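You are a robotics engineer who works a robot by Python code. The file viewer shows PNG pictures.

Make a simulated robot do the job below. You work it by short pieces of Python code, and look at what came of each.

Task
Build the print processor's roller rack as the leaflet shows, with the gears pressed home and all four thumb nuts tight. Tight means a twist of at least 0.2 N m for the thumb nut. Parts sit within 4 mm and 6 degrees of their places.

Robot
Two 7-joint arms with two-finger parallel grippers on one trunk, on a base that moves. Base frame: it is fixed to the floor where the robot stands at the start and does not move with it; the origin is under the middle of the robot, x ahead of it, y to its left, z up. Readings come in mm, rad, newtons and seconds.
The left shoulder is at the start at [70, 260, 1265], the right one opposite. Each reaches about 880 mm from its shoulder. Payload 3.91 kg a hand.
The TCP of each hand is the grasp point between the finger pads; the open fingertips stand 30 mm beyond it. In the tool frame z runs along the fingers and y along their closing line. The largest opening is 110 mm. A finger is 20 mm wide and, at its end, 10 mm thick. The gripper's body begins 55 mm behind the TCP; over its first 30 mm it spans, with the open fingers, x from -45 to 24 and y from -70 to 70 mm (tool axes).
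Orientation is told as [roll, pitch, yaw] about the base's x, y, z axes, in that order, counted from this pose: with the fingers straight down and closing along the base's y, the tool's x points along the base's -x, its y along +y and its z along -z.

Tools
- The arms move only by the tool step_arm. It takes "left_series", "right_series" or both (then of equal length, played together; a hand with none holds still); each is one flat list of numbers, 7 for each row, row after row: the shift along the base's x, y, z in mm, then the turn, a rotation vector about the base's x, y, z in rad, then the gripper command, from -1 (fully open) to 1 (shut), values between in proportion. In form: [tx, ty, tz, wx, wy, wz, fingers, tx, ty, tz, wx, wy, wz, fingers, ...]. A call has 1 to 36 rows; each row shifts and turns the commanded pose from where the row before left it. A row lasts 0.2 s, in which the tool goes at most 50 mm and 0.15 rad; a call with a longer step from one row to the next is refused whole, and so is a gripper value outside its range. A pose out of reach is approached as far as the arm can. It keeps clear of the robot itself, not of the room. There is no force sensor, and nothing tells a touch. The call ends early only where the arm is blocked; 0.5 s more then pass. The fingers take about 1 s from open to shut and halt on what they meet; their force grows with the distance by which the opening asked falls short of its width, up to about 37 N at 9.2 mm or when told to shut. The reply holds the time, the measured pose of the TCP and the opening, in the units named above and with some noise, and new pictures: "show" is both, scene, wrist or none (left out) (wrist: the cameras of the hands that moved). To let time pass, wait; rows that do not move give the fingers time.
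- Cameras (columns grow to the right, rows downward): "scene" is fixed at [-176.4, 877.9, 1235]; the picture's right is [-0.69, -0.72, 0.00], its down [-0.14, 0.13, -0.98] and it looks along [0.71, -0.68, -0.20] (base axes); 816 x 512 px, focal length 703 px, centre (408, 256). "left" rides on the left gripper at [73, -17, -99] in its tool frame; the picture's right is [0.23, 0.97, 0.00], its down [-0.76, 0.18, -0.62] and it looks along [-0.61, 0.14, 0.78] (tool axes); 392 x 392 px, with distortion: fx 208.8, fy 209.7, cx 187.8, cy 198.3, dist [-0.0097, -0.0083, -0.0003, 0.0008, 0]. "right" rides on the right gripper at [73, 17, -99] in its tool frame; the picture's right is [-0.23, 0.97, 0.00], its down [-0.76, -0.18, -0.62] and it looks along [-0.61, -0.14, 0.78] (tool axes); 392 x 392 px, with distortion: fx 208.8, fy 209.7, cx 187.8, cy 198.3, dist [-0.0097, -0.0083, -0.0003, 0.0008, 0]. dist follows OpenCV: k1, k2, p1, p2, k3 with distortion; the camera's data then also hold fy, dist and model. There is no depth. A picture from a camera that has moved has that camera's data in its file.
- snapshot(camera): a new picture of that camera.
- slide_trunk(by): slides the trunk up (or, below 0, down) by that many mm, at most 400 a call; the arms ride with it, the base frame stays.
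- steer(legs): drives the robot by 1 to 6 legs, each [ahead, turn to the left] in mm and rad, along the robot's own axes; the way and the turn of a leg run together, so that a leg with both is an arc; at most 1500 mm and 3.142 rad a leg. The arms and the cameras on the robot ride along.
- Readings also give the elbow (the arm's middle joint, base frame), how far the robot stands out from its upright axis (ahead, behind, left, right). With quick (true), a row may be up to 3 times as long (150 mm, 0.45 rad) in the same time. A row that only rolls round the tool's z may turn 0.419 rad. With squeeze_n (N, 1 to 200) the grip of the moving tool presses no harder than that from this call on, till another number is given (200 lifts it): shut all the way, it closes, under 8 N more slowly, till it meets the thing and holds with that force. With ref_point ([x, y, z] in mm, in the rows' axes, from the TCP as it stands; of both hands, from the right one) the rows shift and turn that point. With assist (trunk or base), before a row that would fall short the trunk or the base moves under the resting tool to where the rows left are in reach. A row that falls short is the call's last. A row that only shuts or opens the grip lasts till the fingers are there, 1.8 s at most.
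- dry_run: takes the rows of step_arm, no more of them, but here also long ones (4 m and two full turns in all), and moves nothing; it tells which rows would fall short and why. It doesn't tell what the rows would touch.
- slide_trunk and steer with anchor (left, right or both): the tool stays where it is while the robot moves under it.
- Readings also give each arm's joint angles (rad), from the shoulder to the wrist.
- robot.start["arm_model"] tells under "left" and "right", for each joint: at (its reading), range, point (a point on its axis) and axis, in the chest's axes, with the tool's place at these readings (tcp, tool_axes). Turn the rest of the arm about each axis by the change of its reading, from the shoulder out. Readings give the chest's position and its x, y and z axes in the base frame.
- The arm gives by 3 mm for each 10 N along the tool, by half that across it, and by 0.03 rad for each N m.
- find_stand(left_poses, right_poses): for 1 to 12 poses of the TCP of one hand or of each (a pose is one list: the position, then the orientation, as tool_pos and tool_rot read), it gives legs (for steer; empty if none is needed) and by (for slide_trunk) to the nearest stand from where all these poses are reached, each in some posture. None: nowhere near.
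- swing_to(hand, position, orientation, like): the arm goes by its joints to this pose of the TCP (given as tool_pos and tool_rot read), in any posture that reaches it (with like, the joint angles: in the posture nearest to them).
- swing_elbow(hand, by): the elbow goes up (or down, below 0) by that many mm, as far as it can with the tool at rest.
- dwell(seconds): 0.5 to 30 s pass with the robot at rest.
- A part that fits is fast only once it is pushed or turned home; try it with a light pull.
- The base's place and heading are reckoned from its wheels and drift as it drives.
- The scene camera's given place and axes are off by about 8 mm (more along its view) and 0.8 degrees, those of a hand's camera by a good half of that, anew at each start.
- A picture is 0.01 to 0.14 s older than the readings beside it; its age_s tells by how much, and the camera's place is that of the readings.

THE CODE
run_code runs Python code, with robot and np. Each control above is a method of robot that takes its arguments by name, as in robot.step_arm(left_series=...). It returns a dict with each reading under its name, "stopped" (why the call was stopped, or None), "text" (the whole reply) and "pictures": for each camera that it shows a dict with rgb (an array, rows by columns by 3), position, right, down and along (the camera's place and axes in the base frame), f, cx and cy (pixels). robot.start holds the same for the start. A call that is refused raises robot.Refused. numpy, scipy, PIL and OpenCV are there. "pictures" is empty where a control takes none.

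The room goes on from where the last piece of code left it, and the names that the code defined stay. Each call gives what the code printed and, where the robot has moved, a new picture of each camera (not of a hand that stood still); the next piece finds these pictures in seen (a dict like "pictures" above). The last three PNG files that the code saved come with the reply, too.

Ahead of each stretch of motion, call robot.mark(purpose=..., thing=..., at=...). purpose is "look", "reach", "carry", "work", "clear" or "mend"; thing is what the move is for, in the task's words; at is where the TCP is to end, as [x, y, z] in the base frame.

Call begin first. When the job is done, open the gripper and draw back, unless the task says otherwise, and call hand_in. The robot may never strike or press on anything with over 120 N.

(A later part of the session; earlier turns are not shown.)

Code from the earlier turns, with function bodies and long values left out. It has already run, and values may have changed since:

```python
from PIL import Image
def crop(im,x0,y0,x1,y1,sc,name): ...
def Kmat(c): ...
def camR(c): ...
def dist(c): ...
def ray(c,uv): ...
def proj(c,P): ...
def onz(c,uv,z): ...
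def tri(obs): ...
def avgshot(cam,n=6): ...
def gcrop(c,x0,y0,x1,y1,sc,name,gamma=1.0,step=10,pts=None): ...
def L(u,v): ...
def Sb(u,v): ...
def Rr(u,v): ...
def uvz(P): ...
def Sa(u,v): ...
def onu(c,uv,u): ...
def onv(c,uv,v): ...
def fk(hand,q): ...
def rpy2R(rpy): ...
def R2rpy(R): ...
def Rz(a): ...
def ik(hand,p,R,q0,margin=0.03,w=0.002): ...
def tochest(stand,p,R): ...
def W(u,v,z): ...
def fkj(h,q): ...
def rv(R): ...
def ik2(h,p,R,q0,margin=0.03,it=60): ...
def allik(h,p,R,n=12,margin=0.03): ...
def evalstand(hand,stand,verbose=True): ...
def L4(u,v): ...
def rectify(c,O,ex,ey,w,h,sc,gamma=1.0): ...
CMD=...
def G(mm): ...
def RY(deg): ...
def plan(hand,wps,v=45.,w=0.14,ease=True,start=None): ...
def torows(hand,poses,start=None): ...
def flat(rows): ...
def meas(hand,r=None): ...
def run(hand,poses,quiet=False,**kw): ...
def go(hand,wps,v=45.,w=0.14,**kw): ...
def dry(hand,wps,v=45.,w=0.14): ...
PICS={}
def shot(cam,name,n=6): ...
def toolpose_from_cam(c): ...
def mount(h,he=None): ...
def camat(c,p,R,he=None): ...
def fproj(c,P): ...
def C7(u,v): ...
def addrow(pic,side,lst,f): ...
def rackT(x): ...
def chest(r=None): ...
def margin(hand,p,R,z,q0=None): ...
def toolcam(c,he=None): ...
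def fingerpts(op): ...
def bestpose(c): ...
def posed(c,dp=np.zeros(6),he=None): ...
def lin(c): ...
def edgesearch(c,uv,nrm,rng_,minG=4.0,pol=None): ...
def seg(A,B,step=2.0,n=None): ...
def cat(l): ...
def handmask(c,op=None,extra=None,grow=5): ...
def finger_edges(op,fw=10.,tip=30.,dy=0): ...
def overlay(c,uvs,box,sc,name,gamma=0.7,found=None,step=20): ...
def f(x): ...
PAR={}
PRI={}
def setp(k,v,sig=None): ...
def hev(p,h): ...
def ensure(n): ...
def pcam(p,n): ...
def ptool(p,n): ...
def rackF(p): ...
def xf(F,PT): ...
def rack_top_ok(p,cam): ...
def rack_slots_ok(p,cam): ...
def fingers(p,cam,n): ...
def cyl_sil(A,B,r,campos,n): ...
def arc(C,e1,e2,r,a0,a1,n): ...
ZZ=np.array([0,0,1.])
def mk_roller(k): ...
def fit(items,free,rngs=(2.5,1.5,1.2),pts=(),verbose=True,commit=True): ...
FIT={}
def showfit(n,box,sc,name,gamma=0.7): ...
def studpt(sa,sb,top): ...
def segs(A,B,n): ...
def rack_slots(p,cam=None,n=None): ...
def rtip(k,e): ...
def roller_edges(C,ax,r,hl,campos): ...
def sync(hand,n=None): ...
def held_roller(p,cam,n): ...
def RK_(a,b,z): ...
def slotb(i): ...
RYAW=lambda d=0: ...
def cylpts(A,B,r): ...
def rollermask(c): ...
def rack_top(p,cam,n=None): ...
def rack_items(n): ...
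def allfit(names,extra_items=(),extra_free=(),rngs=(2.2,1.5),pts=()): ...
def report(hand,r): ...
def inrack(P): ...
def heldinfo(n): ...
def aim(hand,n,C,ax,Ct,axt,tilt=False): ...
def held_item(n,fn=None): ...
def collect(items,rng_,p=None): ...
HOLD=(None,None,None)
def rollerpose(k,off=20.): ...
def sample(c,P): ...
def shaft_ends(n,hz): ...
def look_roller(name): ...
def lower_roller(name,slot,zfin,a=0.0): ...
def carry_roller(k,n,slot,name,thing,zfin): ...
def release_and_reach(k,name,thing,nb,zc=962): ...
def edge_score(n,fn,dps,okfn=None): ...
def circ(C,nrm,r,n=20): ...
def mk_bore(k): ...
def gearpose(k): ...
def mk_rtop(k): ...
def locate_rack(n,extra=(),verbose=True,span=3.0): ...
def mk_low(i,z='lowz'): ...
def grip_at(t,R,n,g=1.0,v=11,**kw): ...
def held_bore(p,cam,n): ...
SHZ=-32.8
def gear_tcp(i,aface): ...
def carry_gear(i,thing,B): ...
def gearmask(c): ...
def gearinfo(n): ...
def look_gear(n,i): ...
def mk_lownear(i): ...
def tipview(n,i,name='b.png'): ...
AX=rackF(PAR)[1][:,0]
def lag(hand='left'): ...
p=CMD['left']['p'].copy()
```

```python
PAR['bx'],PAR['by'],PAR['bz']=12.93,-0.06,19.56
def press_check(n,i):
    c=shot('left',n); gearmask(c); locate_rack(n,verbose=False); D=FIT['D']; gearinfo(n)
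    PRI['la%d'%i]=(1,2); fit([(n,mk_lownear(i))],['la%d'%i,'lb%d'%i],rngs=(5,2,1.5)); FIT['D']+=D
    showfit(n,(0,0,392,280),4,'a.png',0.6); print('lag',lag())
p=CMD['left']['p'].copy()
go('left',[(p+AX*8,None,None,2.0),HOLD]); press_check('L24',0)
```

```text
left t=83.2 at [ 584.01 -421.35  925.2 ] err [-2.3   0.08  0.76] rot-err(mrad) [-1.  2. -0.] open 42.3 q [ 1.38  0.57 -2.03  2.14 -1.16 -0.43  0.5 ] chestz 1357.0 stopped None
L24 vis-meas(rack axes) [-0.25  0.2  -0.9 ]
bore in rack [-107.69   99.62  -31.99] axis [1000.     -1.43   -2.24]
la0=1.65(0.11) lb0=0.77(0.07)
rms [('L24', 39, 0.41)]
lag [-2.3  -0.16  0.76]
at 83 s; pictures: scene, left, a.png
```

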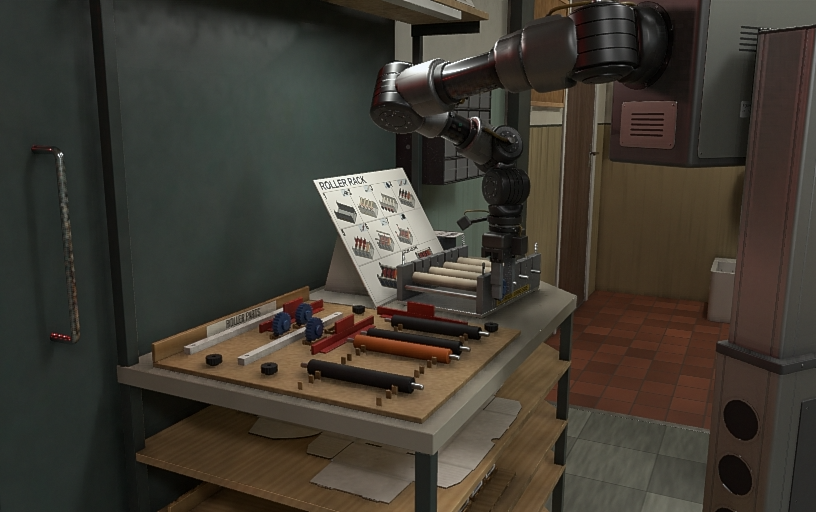

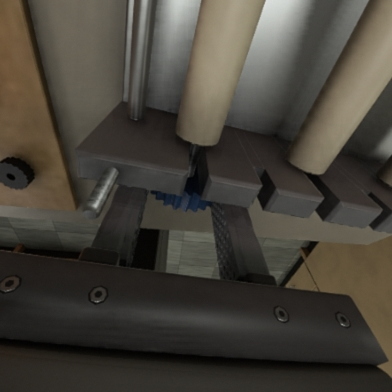

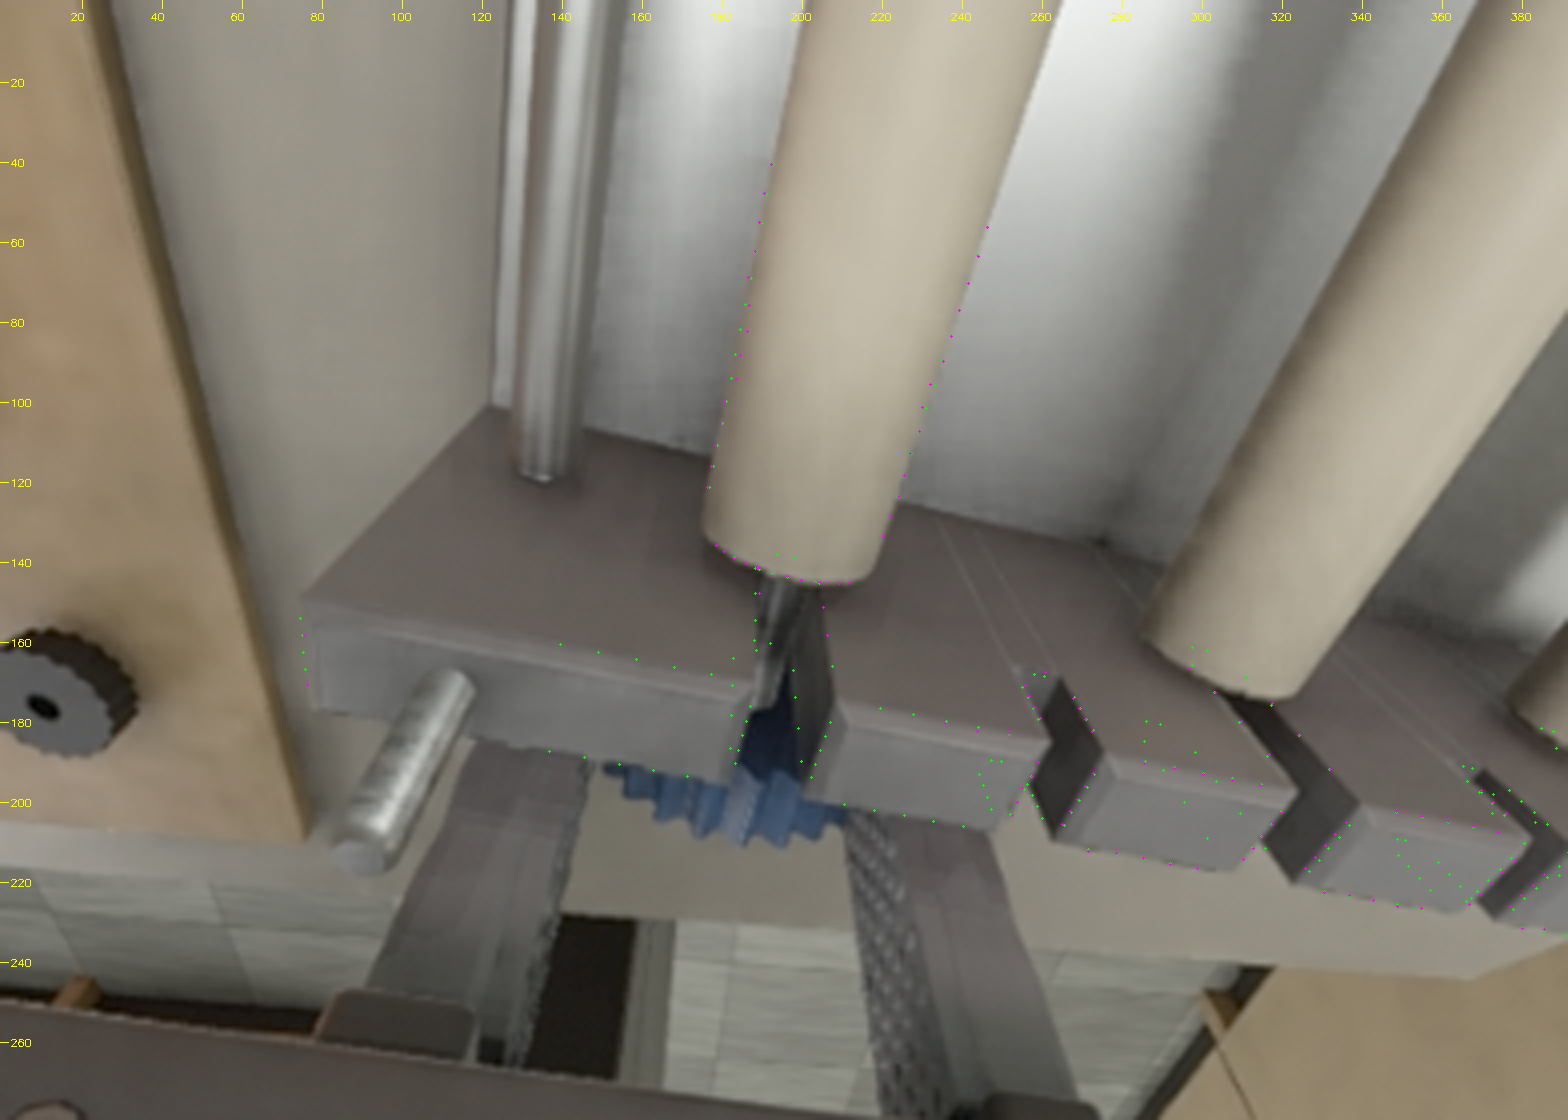

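```python
p=CMD['left']['p'].copy()
go('left',[(p+AX*3,None,None,1.0),HOLD]); press_check('L25',0)
```

```text
left t=84.1 at [ 584.49 -421.21  925.5 ] err [-4.8   0.54  1.06] rot-err(mrad) [ 1.  9. -3.] open 42.3 q [ 1.38  0.57 -2.03  2.13 -1.16 -0.42  0.48] chestz 1358.7 stopped None
L25 vis-meas(rack axes) [-0.39 -0.01 -0.76]
bore in rack [-107.52   99.59  -31.65] axis [999.94  -2.84 -10.35]
la0=1.80(0.11) lb0=0.70(0.08)
rms [('L25', 39, 0.44)]
lag [-4.83  0.04  1.06]
at 84 s; pictures: scene, a.png
```

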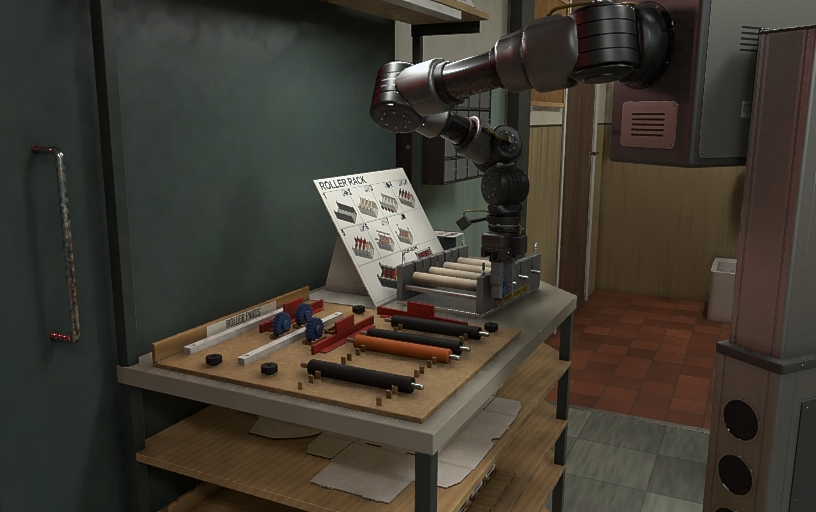

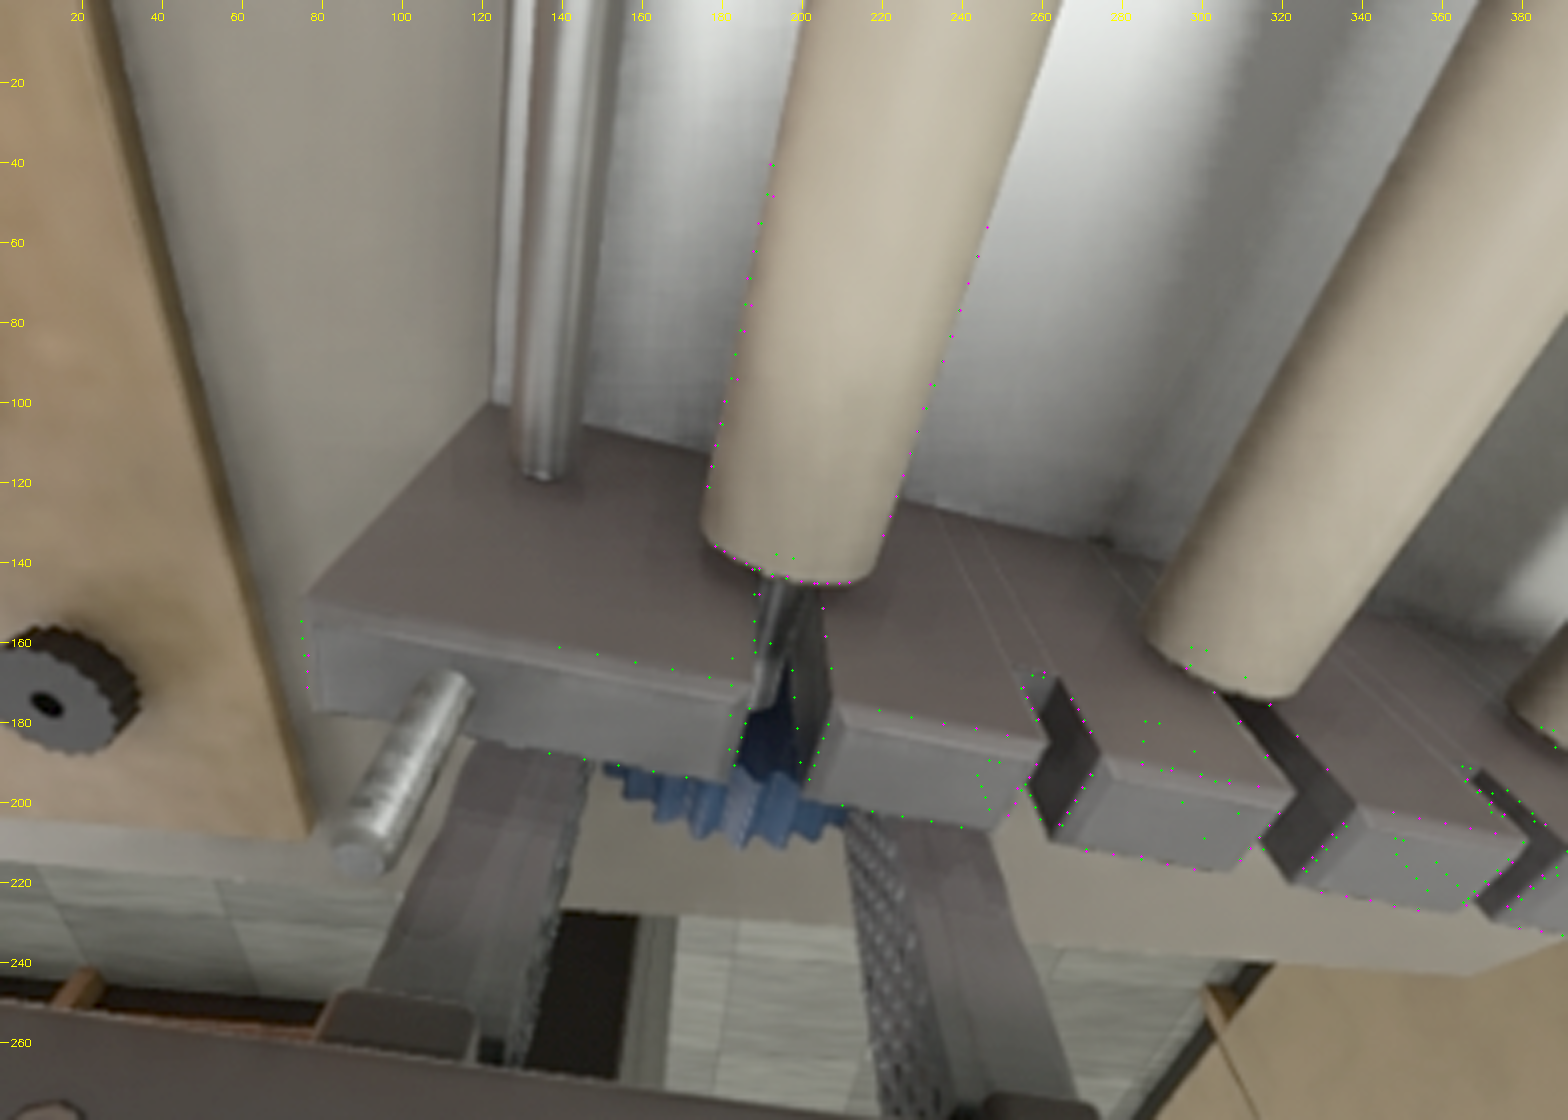

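```python
c1=pcam(PAR,'L1'); c2=pcam(PAR,'L2')
# leaflet plane from shared features
F={'tl':(L4(696,598),L4(1078,588)),'tr':(L4(715,686),L4(1194,634)),'br':(L4(582,741),L4(1158,801)),'7':(L4(701,880),L4(1447,829)),'x':(L4(837,669),L4(1284,480)),'n':(L4(924,570),L4(1226,271))}
Q=[]
for k,(a_,b_) in F.items():
    P,e=tri([(c1,a_),(c2,b_)]); Q.append(P); print(k,uvz(P),np.round(e,1))
Q=np.array(Q); cen=Q.mean(0); nn=np.linalg.svd(Q-cen)[2][2]; nn*=np.sign(nn[2]); exl=np.cross(ZZ,nn); exl/=np.linalg.norm(exl); upl=np.cross(nn,exl); print(uvz(nn),uvz(exl),uvz(upl))
Oc=Q[0]-exl*20+upl*80
a=rectify(c1,Oc,exl,-upl,125,110,6,1.0); b=rectify(c2,Oc,exl,-upl,125,110,6,1.0); c3=rectify(pcam(PAR,'L3'),Oc,exl,-upl,125,110,6,1.0)
Image.fromarray(np.vstack([np.hstack([a,b]),np.hstack([c3,c3*0])])).save('a.png')
Image.fromarray(rectify(c2,Q[5]-exl*110+upl*35,exl,-upl,130,100,10,0.7)).save('b.png')
```

```text
tl [ 843.72 -615.05  871.55] [0.5 0.5]
tr [ 872.65 -616.24  917.48] [0.2 0.2]
br [ 873.57 -696.51  916.95] [0.1 0.1]
7 [ 918.29 -642.71 1005.34] [0.1 0.1]
x [ 877.13 -552.76  940.56] [0.8 0.8]
n [ 863.17 -499.57  907.01] [1.1 1.1]
[-0.88 -0.03  0.47] [ 0.03 -1.    0.  ] [0.47 0.02 0.88]
at 84 s; pictures: a.png, b.png
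```

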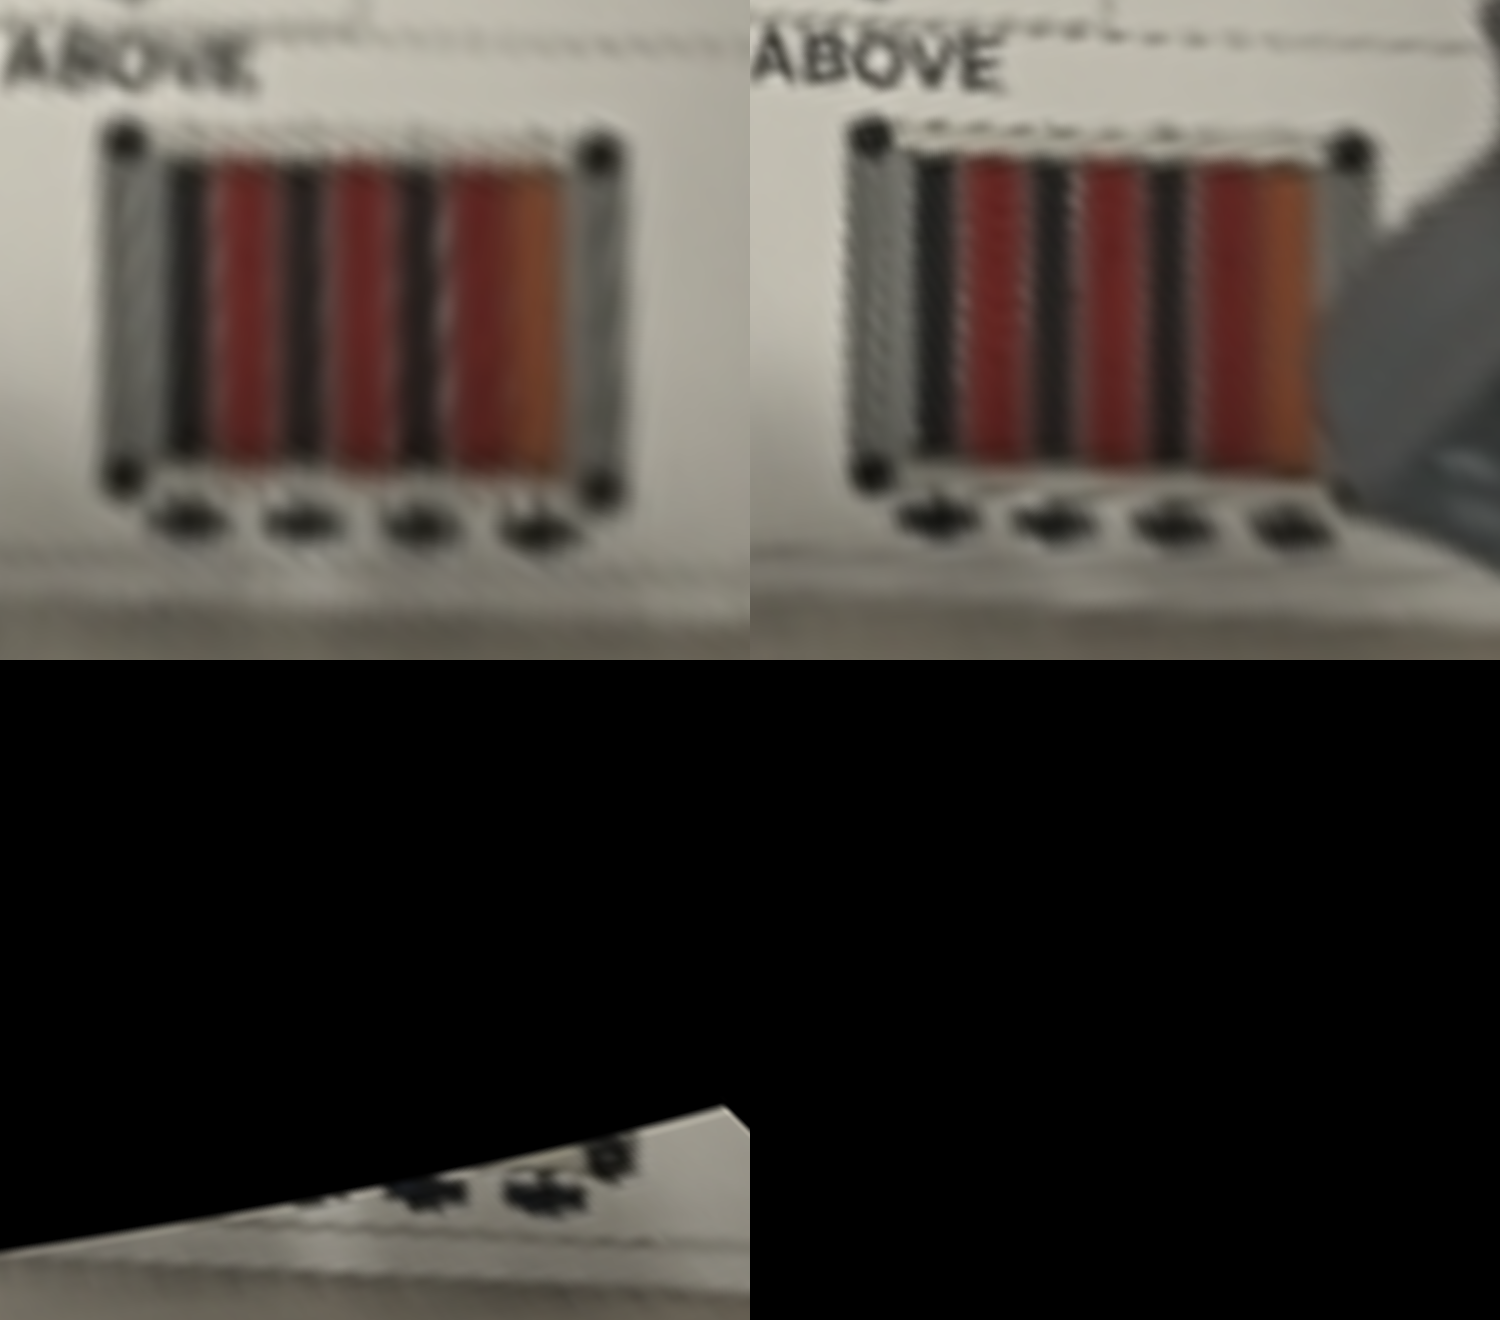

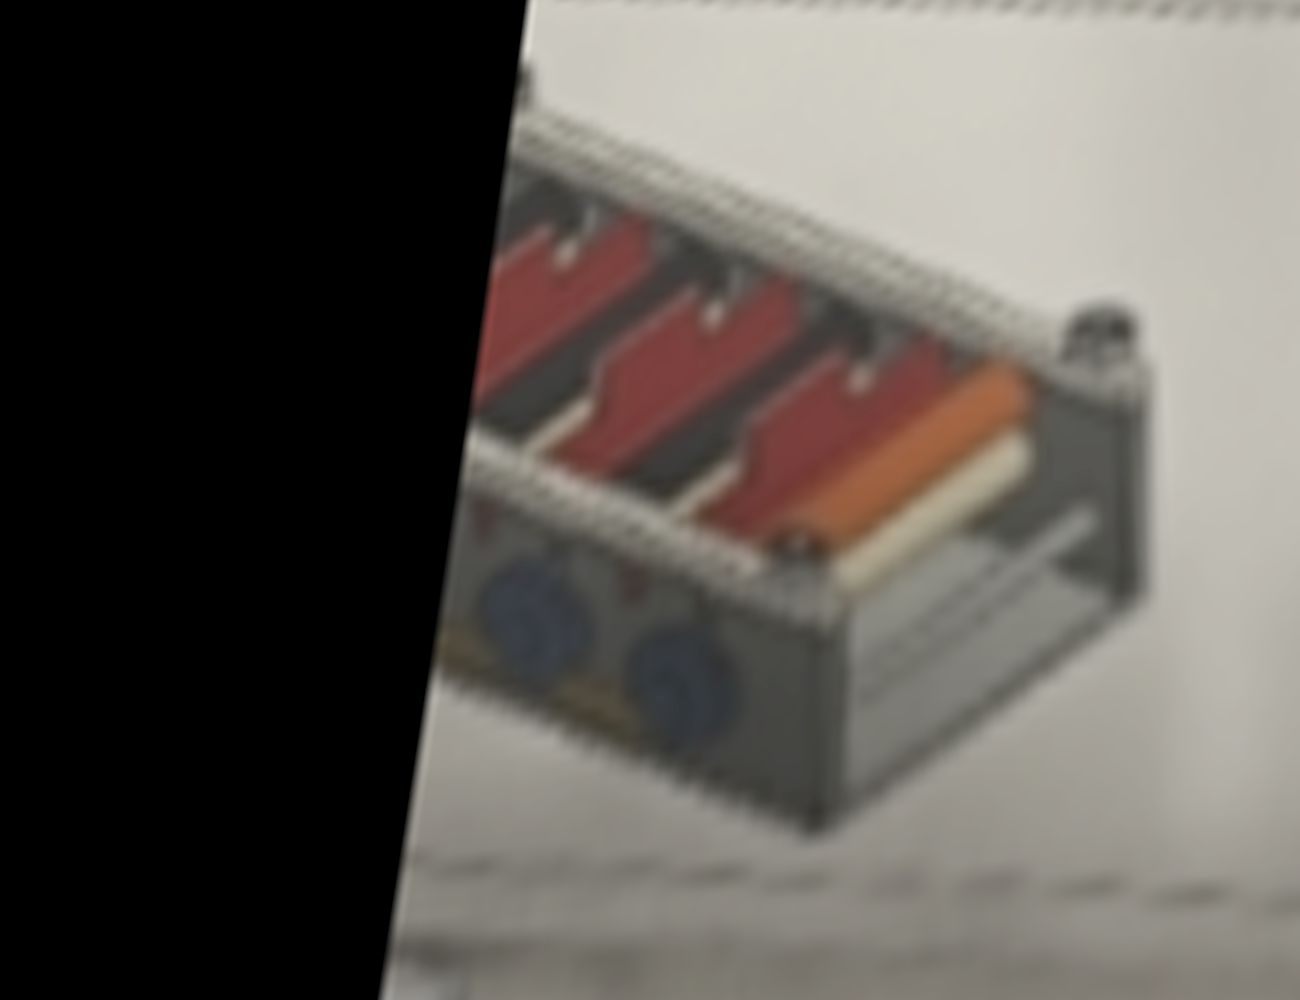

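```python
p=CMD['left']['p'].copy()
go('left',[(p-AX*10.5,None,None,2.2),HOLD]); PRI['la0']=(0,3); PAR['la0']=-0.5; press_check('L26',0)
```

```text
left t=85.5 at [ 581.34 -420.49  923.7 ] err [ 2.49  0.16 -0.74] rot-err(mrad) [ 0.  0. -3.] open 42.3 q [ 1.38  0.56 -2.03  2.15 -1.17 -0.44  0.51] chestz 1357.5 stopped None
L26 vis-meas(rack axes) [ 0.37 -1.23 -0.31]
bore in rack [-109.78   98.76  -32.88] axis [1000.     -1.7    -0.96]
la0=-0.06(0.10) lb0=0.17(0.06)
rms [('L26', 36, 0.21)]
lag [ 2.46  0.42 -0.74]
at 86 s; pictures: scene, a.png
```

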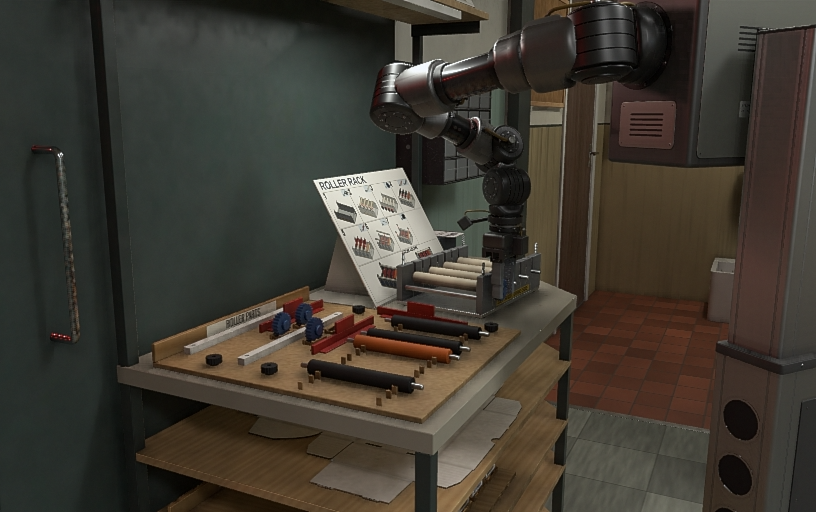

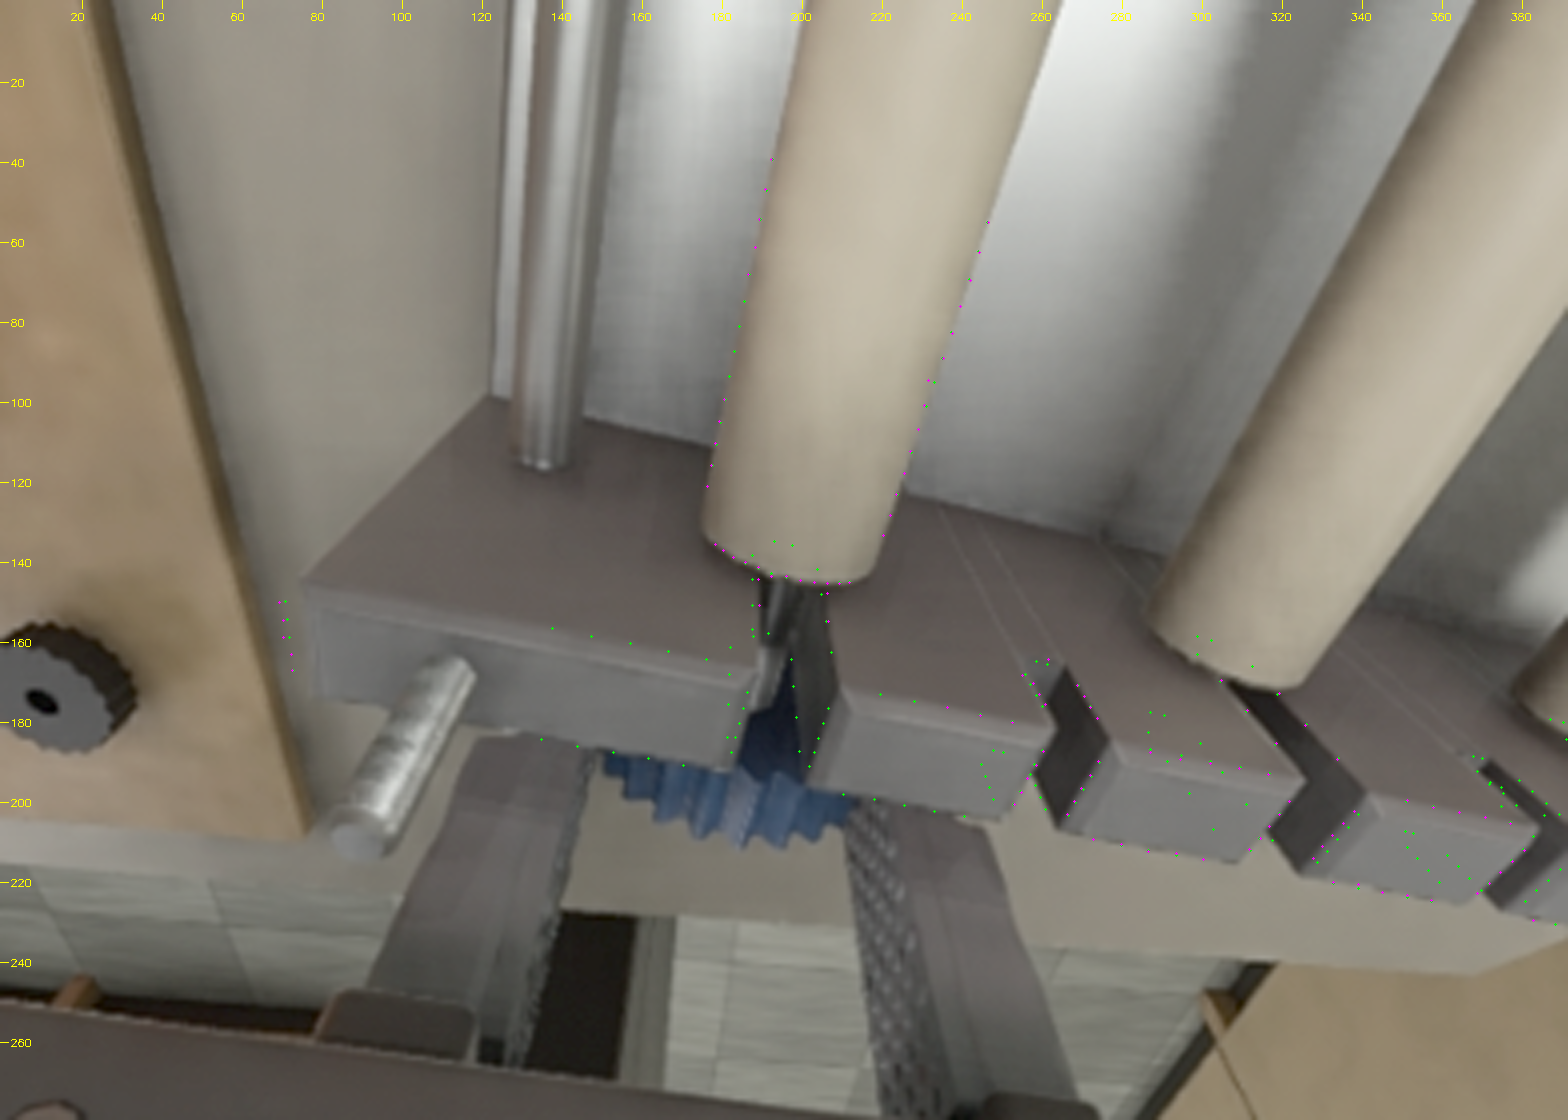

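```python
def reach_gear(k,n,thing,nb,B=None):
    B=W(-1,0.5,-1) if B is None else B
    p=CMD['left']['p'].copy(); q=inrack(p)
    robot.mark(purpose='clear',thing='pressed gear',at=list(RK_(q[0],q[1],60)))
    go('left',[(p+AX*1.5,None,None),(None,None,G(54)),(RK_(q[0],q[1],30),None,None,22),(RK_(q[0]+8,q[1],62),None,None,32)],quiet=True)
    t=gearpose(k); robot.mark(purpose='reach',thing=thing,at=list(t)); t=t-B
    dr=RK_(0,150,0)-t; dr[2]=0; dr/=np.linalg.norm(dr)
    wps=[(RK_(0,150,62),RY(-183),G(56)),(t+dr*40+[0,0,62],RY(-179.9),None),(t+dr*6+[0,0,50],None,None,20),(t+[0,0,33],None,None,9),HOLD]
    print(dry('left',wps)); go('left',wps)
    c=shot('left',n)
    fit([(n,mk_bore(j),dict(nomask=True,minG=2)) for j in [k]+nb],[j+s_ for j in [k]+nb for s_ in 'uv'],rngs=(5,3,1.5))
    showfit(n,(30,60,330,240),4,'b.png',0.55)
reach_gear('g2','L27','second gear',[])
gcrop(avgshot('scene'),440,235,550,320,10,'a.png',0.6,10)
```

```text
every row is in reach
left t=90.7 at [808.24 -85.38 932.7 ] err [ 1.69  0.96 -1.55] rot-err(mrad) [ 0. -3. -2.] open 56.4 q [ 1.41  1.44 -2.03  1.59 -0.95 -0.04 -0.76] chestz 1363.5 stopped None
g2u=818.14(0.13) g2v=-84.84(0.18)
rms [('L27', 20, 0.13)]
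at 91 s; pictures: scene, left, b.png, a.png
```

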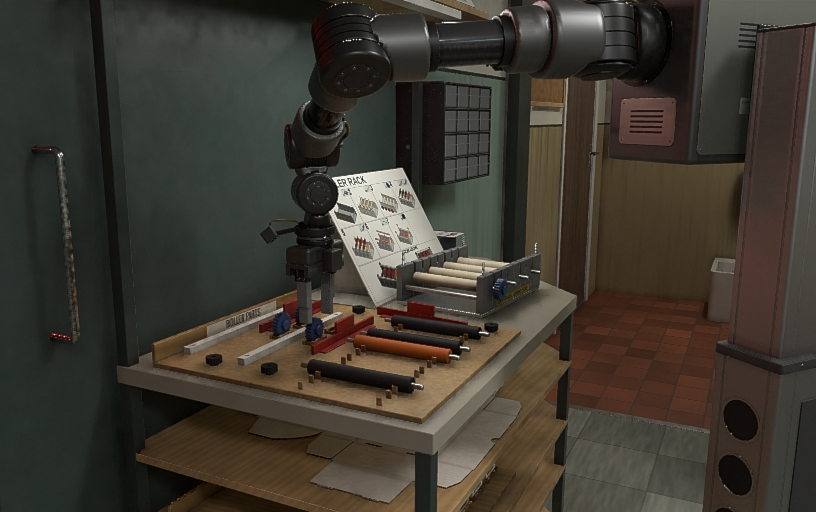

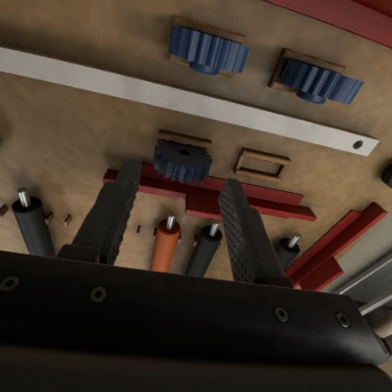

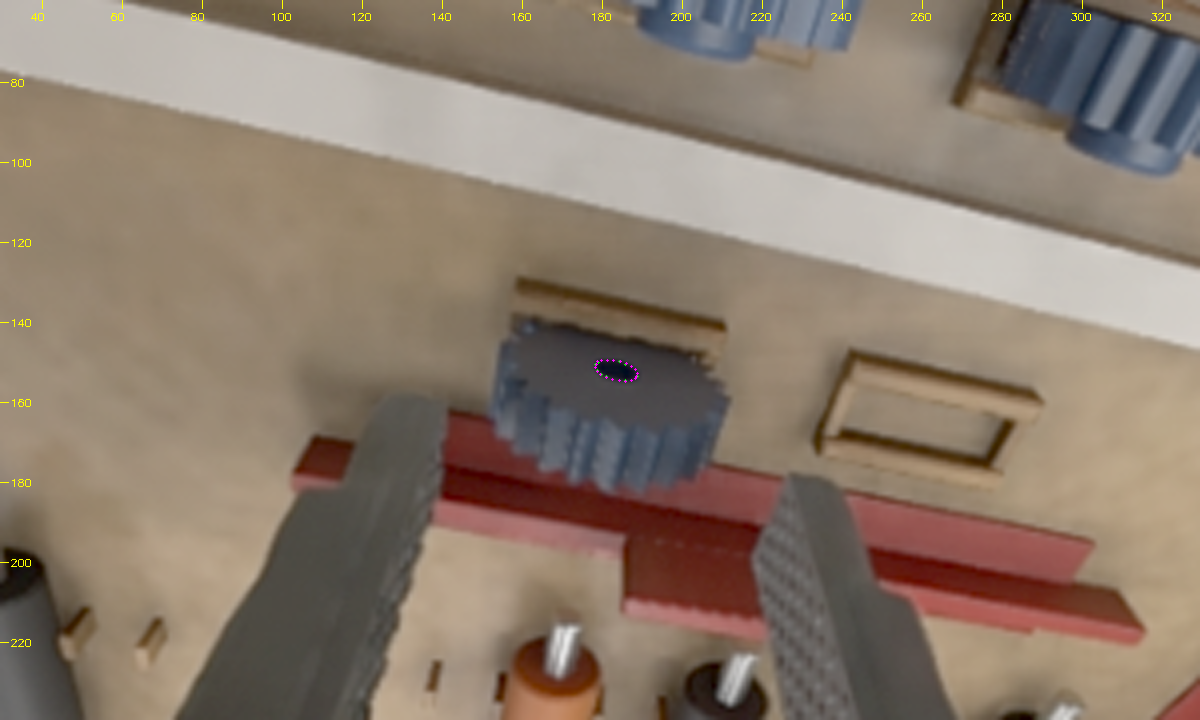

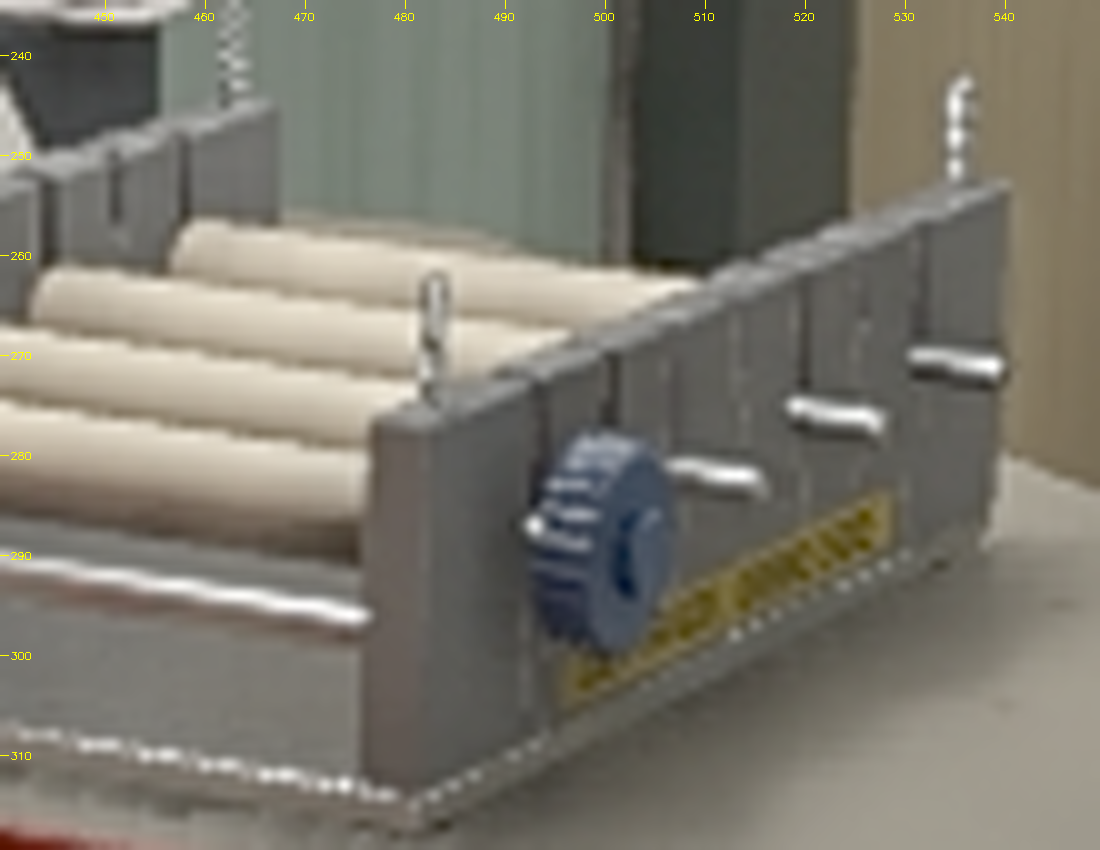

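```python
def take_gear(k,n,n2):
    grip_at(gearpose(k),RY(-179.8),n)
    c=shot('left',n2); ensure(n2)
    t,R=ptool(PAR,n2); b0=R.T@(W(PAR[k+'u'],PAR[k+'v'],PAR['gz'])-t); print('expected bore in tool',b0)
    setp('bx',b0[0],0.6);setp('by',0,0.7);setp('bz',b0[2],0.6)
    fit([(n2,held_bore,dict(nomask=True,minG=2))],['bx','by','bz'],rngs=(4,2,1.5))
    for kk in ('bx','by','bz'): PRI[kk]=(PAR[kk],0.3)
def look_gear(n,i):
    c=shot('left',n); gearmask(c)
    fit([(n,held_bore,dict(nomask=True,minG=2))],['bx','by','bz'],rngs=(2,1.5)); D=FIT['D']
    locate_rack(n); D+=FIT['D']
    PRI['lb%d'%i]=(0,1.0); PRI['la%d'%i]=(0,2); PRI['lowz']=(-32.4,0.3)
    fit([(n,mk_lownear(i))],['la%d'%i,'lb%d'%i,'lowz'],rngs=(4,2,1.5)); FIT['D']+=D
    C,ax=gearinfo(n); print('shaft',slotb(i)+PAR['lb%d'%i],PAR['lowz'],'lag',lag())
    showfit(n,(0,0,392,280),3,'a.png',0.6); tipview(n,i)
SHZ=-32.4
take_gear('g2','L27','L28')
carry_gear(1,'second gear',W(0.8,-0.2,-0.5))
look_gear('L29',1)
```

```text
left t=93.5 at [807.91 -86.86 901.2 ] err [ 3.05 -1.73 -1.63] rot-err(mrad) [-0.  2.  9.] open 42.2 q [ 1.32  1.38 -2.05  1.53 -0.84 -0.02 -0.75] chestz 1363.5 stopped None
grip offset [ 1.44 -2.9   1.21]
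expected bore in tool [10.54 -1.97 21.11]
bx=10.50(0.32) by=0.08(0.16) bz=20.99(0.51)
rms [('L28', 20, 0.23)]
every row is in reach
left t=99.2 at [ 562.17 -485.45  925.3 ] err [ 1.98  0.16 -0.48] rot-err(mrad) [1. 2. 3.] open 42.2 q [ 1.39  0.37 -2.04  2.   -1.15 -0.37  0.58] chestz 1366.7 stopped None
bx=10.24(0.20) by=0.07(0.17) bz=20.82(0.26)
rms [('L29', 15, 0.47)]
L29_tx=0.22(0.07) L29_ty=0.68(0.06) L29_tz=0.00(0.10) L29_rx=-0.58(1.19) L29_ry=0.09(1.47) L29_rz=-0.44(0.98)
rms [('L29', 90, 0.41), ('L29', 13, 0.46)]
L29 vis-meas(rack axes) [ 0.54  0.48 -0.3 ]
la1=-0.31(0.12) lb1=0.49(0.07) lowz=-32.22(0.27)
rms [('L29', 38, 0.28)]
bore in rack [-124.62   33.8   -32.53] axis [999.99   3.23  -1.8 ]
shaft 33.37764541806675 -32.2182304108847 lag [ 1.96  0.37 -0.48]
at 99 s; pictures: scene, left, a.png, b.png
```

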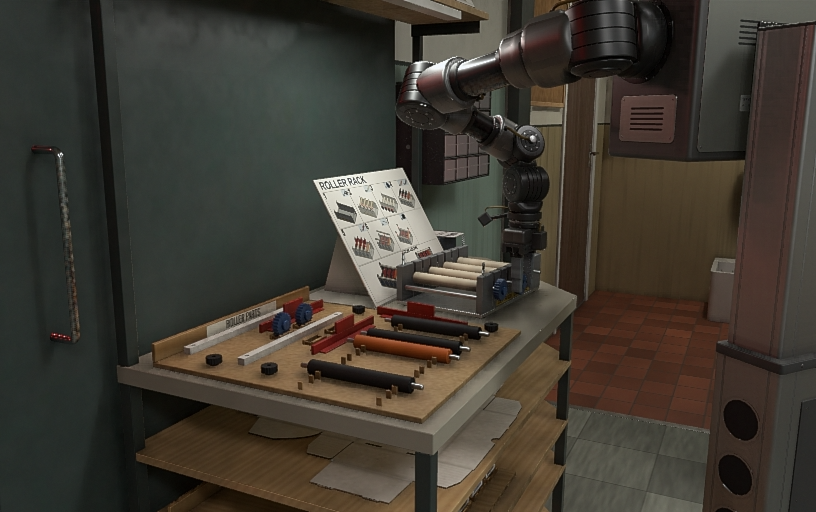

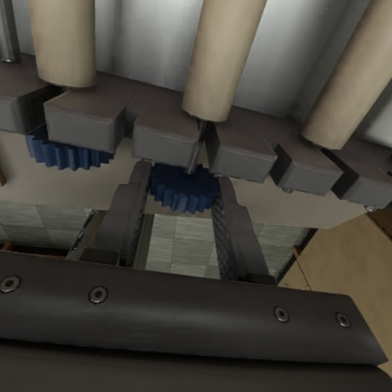

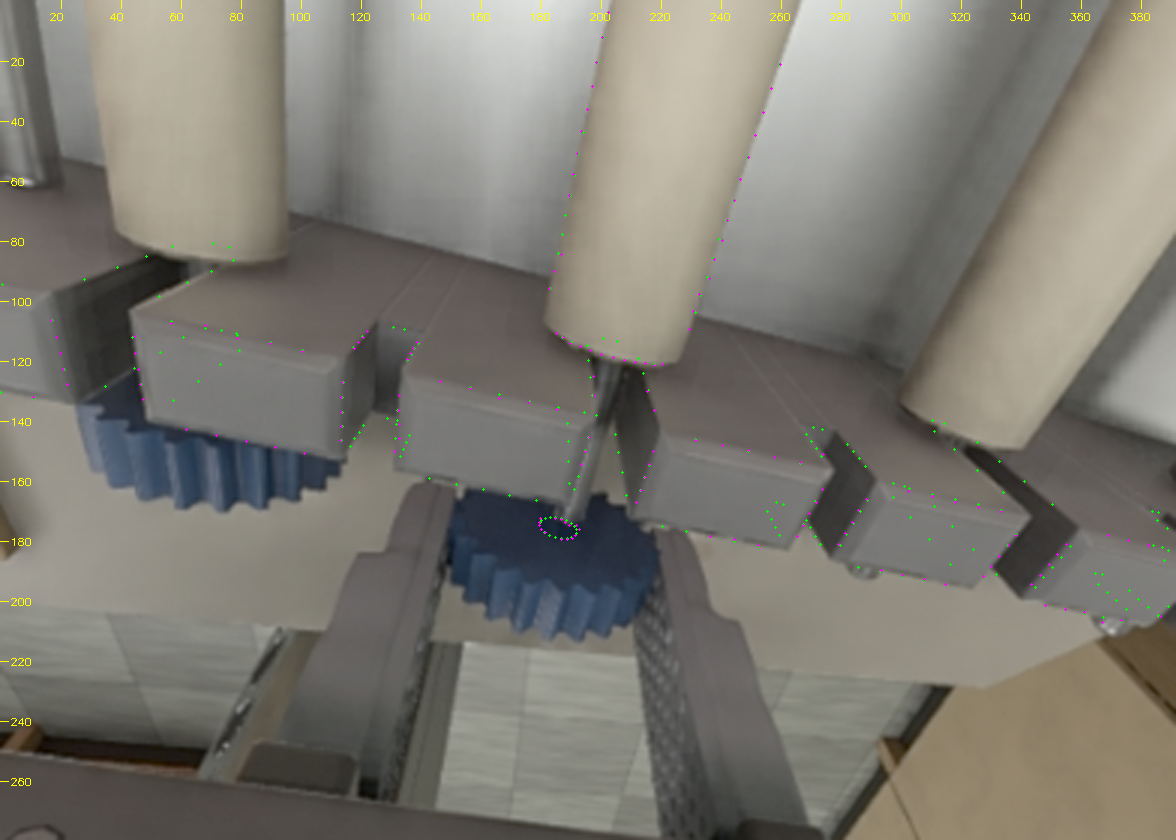

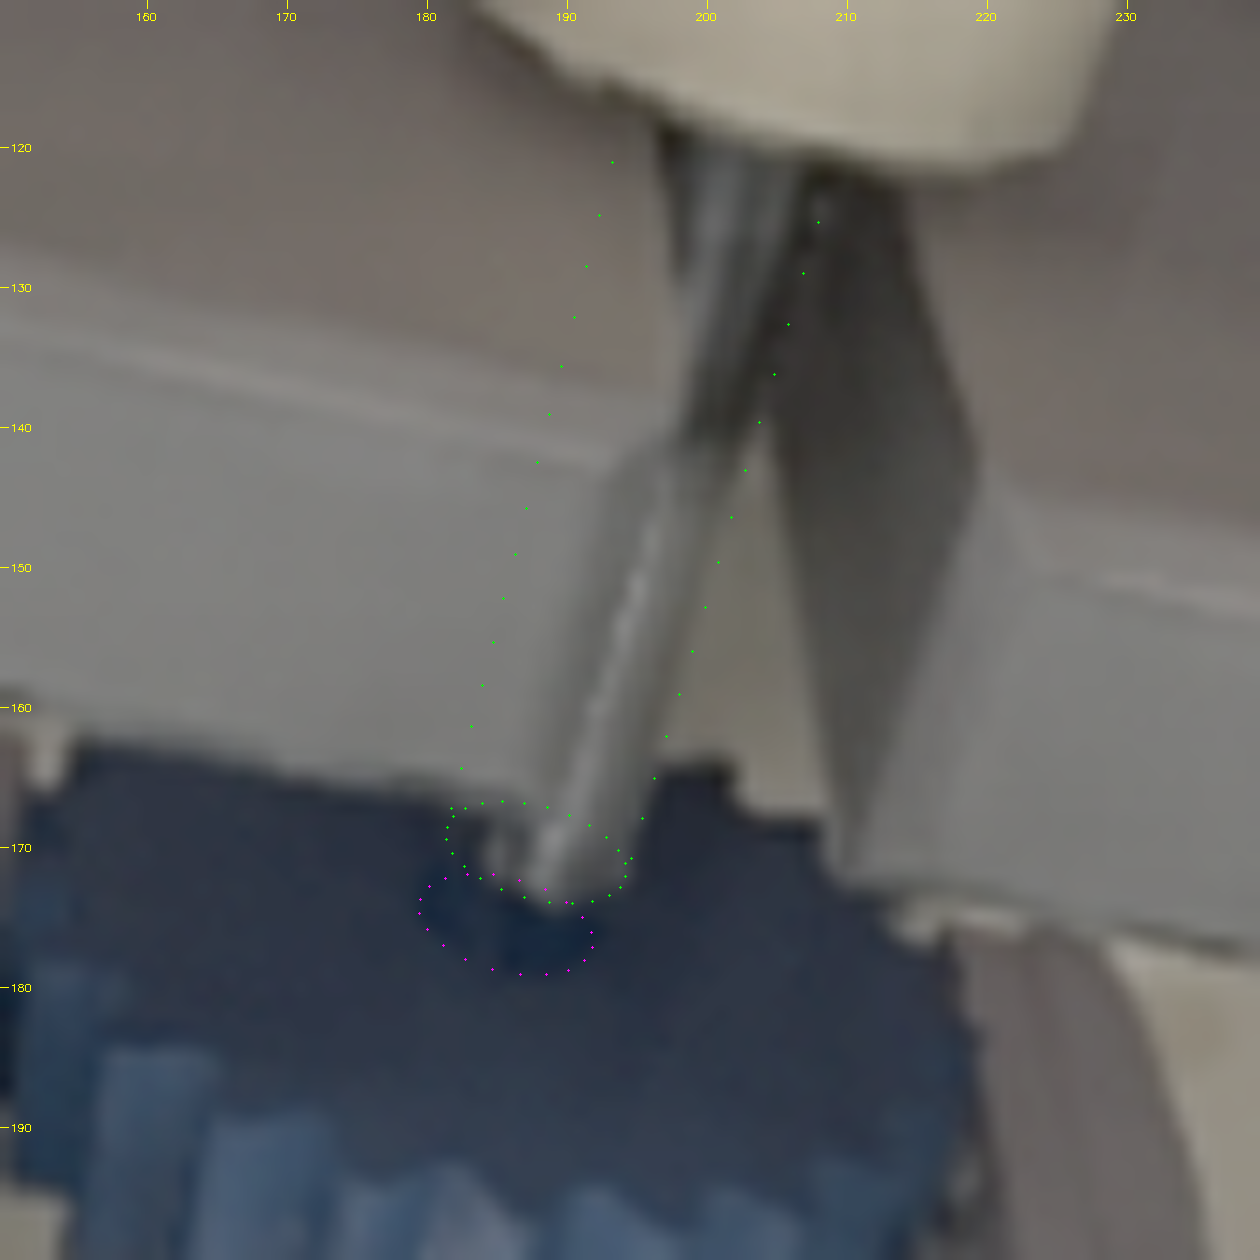

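```python
def press_gear(n,i,n1,n2,thing):
    C,ax=gearinfo(n); q=inrack(C); R=rackF(PAR)[1]; l0=lag(); p=CMD['left']['p'].copy()
    db=slotb(i)+PAR['lb%d'%i]+0.15-q[1]; dz=PAR['lowz']-q[2]
    fc=q[0]-l0[0]; p=p+R@np.array([0,db,dz])
    robot.mark(purpose='work',thing=thing,at=list(gear_tcp(i,-107.5)))
    go('left',[(p+AX*2,None,None,2.5),(p+AX*(-114-fc),None,None,2.5)]); l=lag(); print('lag',l)
    if l[0]<-2.3: raise RuntimeError('gear does not slide on')
    go('left',[(p+AX*(-102.8-fc),None,None,2.0),HOLD]); PAR['la%d'%i]=1.5; press_check(n1,i); d1=inrack(gearinfo(n1)[0])[0]-PAR['la%d'%i]
    if not -110.6<d1<-108.3: raise RuntimeError('depth %.1f'%d1)
    go('left',[(p+AX*(-112.3-fc),None,None,2.4),HOLD]); PAR['la%d'%i]=0; press_check(n2,i); d2=inrack(gearinfo(n2)[0])[0]-PAR['la%d'%i]
    print('gear face relative to roller: pressed %.2f, pulled %.2f'%(d1,d2))
press_gear('L29',1,'L30','L31','second gear')
```

```text
bore in rack [-124.62   33.8   -32.53] axis [999.99   3.23  -1.8 ]
left t=100.7 at [ 574.49 -487.27  924.6 ] err [ 1.82 -0.09 -1.5 ] rot-err(mrad) [1. 2. 3.] open 42.2 q [ 1.39  0.39 -2.03  1.98 -1.14 -0.36  0.54] chestz 1366.8 stopped None
lag [ 1.82  0.1  -1.5 ]
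left t=102.2 at [ 579.08 -487.24  923.9 ] err [-4.73  1.11 -2.2 ] rot-err(mrad) [-0.  6. -1.] open 42.2 q [ 1.39  0.4  -2.03  1.96 -1.13 -0.34  0.5 ] chestz 1366.2 stopped None
L30 vis-meas(rack axes) [-0.53  0.14  0.76]
bore in rack [-108.78   33.4   -32.92] axis [999.98  -0.44  -6.22]
la1=1.54(0.10) lb1=0.36(0.07)
rms [('L30', 39, 0.33)]
lag [-4.82  0.61 -2.2 ]
bore in rack [-108.78   33.4   -32.92] axis [999.98  -0.44  -6.22]
left t=103.4 at [ 578.5  -487.35  923.6 ] err [ 4.14  0.01 -2.5 ] rot-err(mrad) [-1.  1.  3.] open 42.2 q [ 1.39  0.39 -2.03  1.97 -1.14 -0.35  0.52] chestz 1367.3 stopped None
L31 vis-meas(rack axes) [-0.34  0.25  0.73]
bore in rack [-109.06   33.37  -33.21] axis [1000.      2.05   -1.96]
la1=1.40(0.10) lb1=0.48(0.07)
rms [('L31', 39, 0.28)]
lag [ 4.12  0.44 -2.5 ]
bore in rack [-109.06   33.37  -33.21] axis [1000.      2.05   -1.96]
gear face relative to roller: pressed -110.33, pulled -110.46
at 103 s; pictures: scene, left, a.png
```

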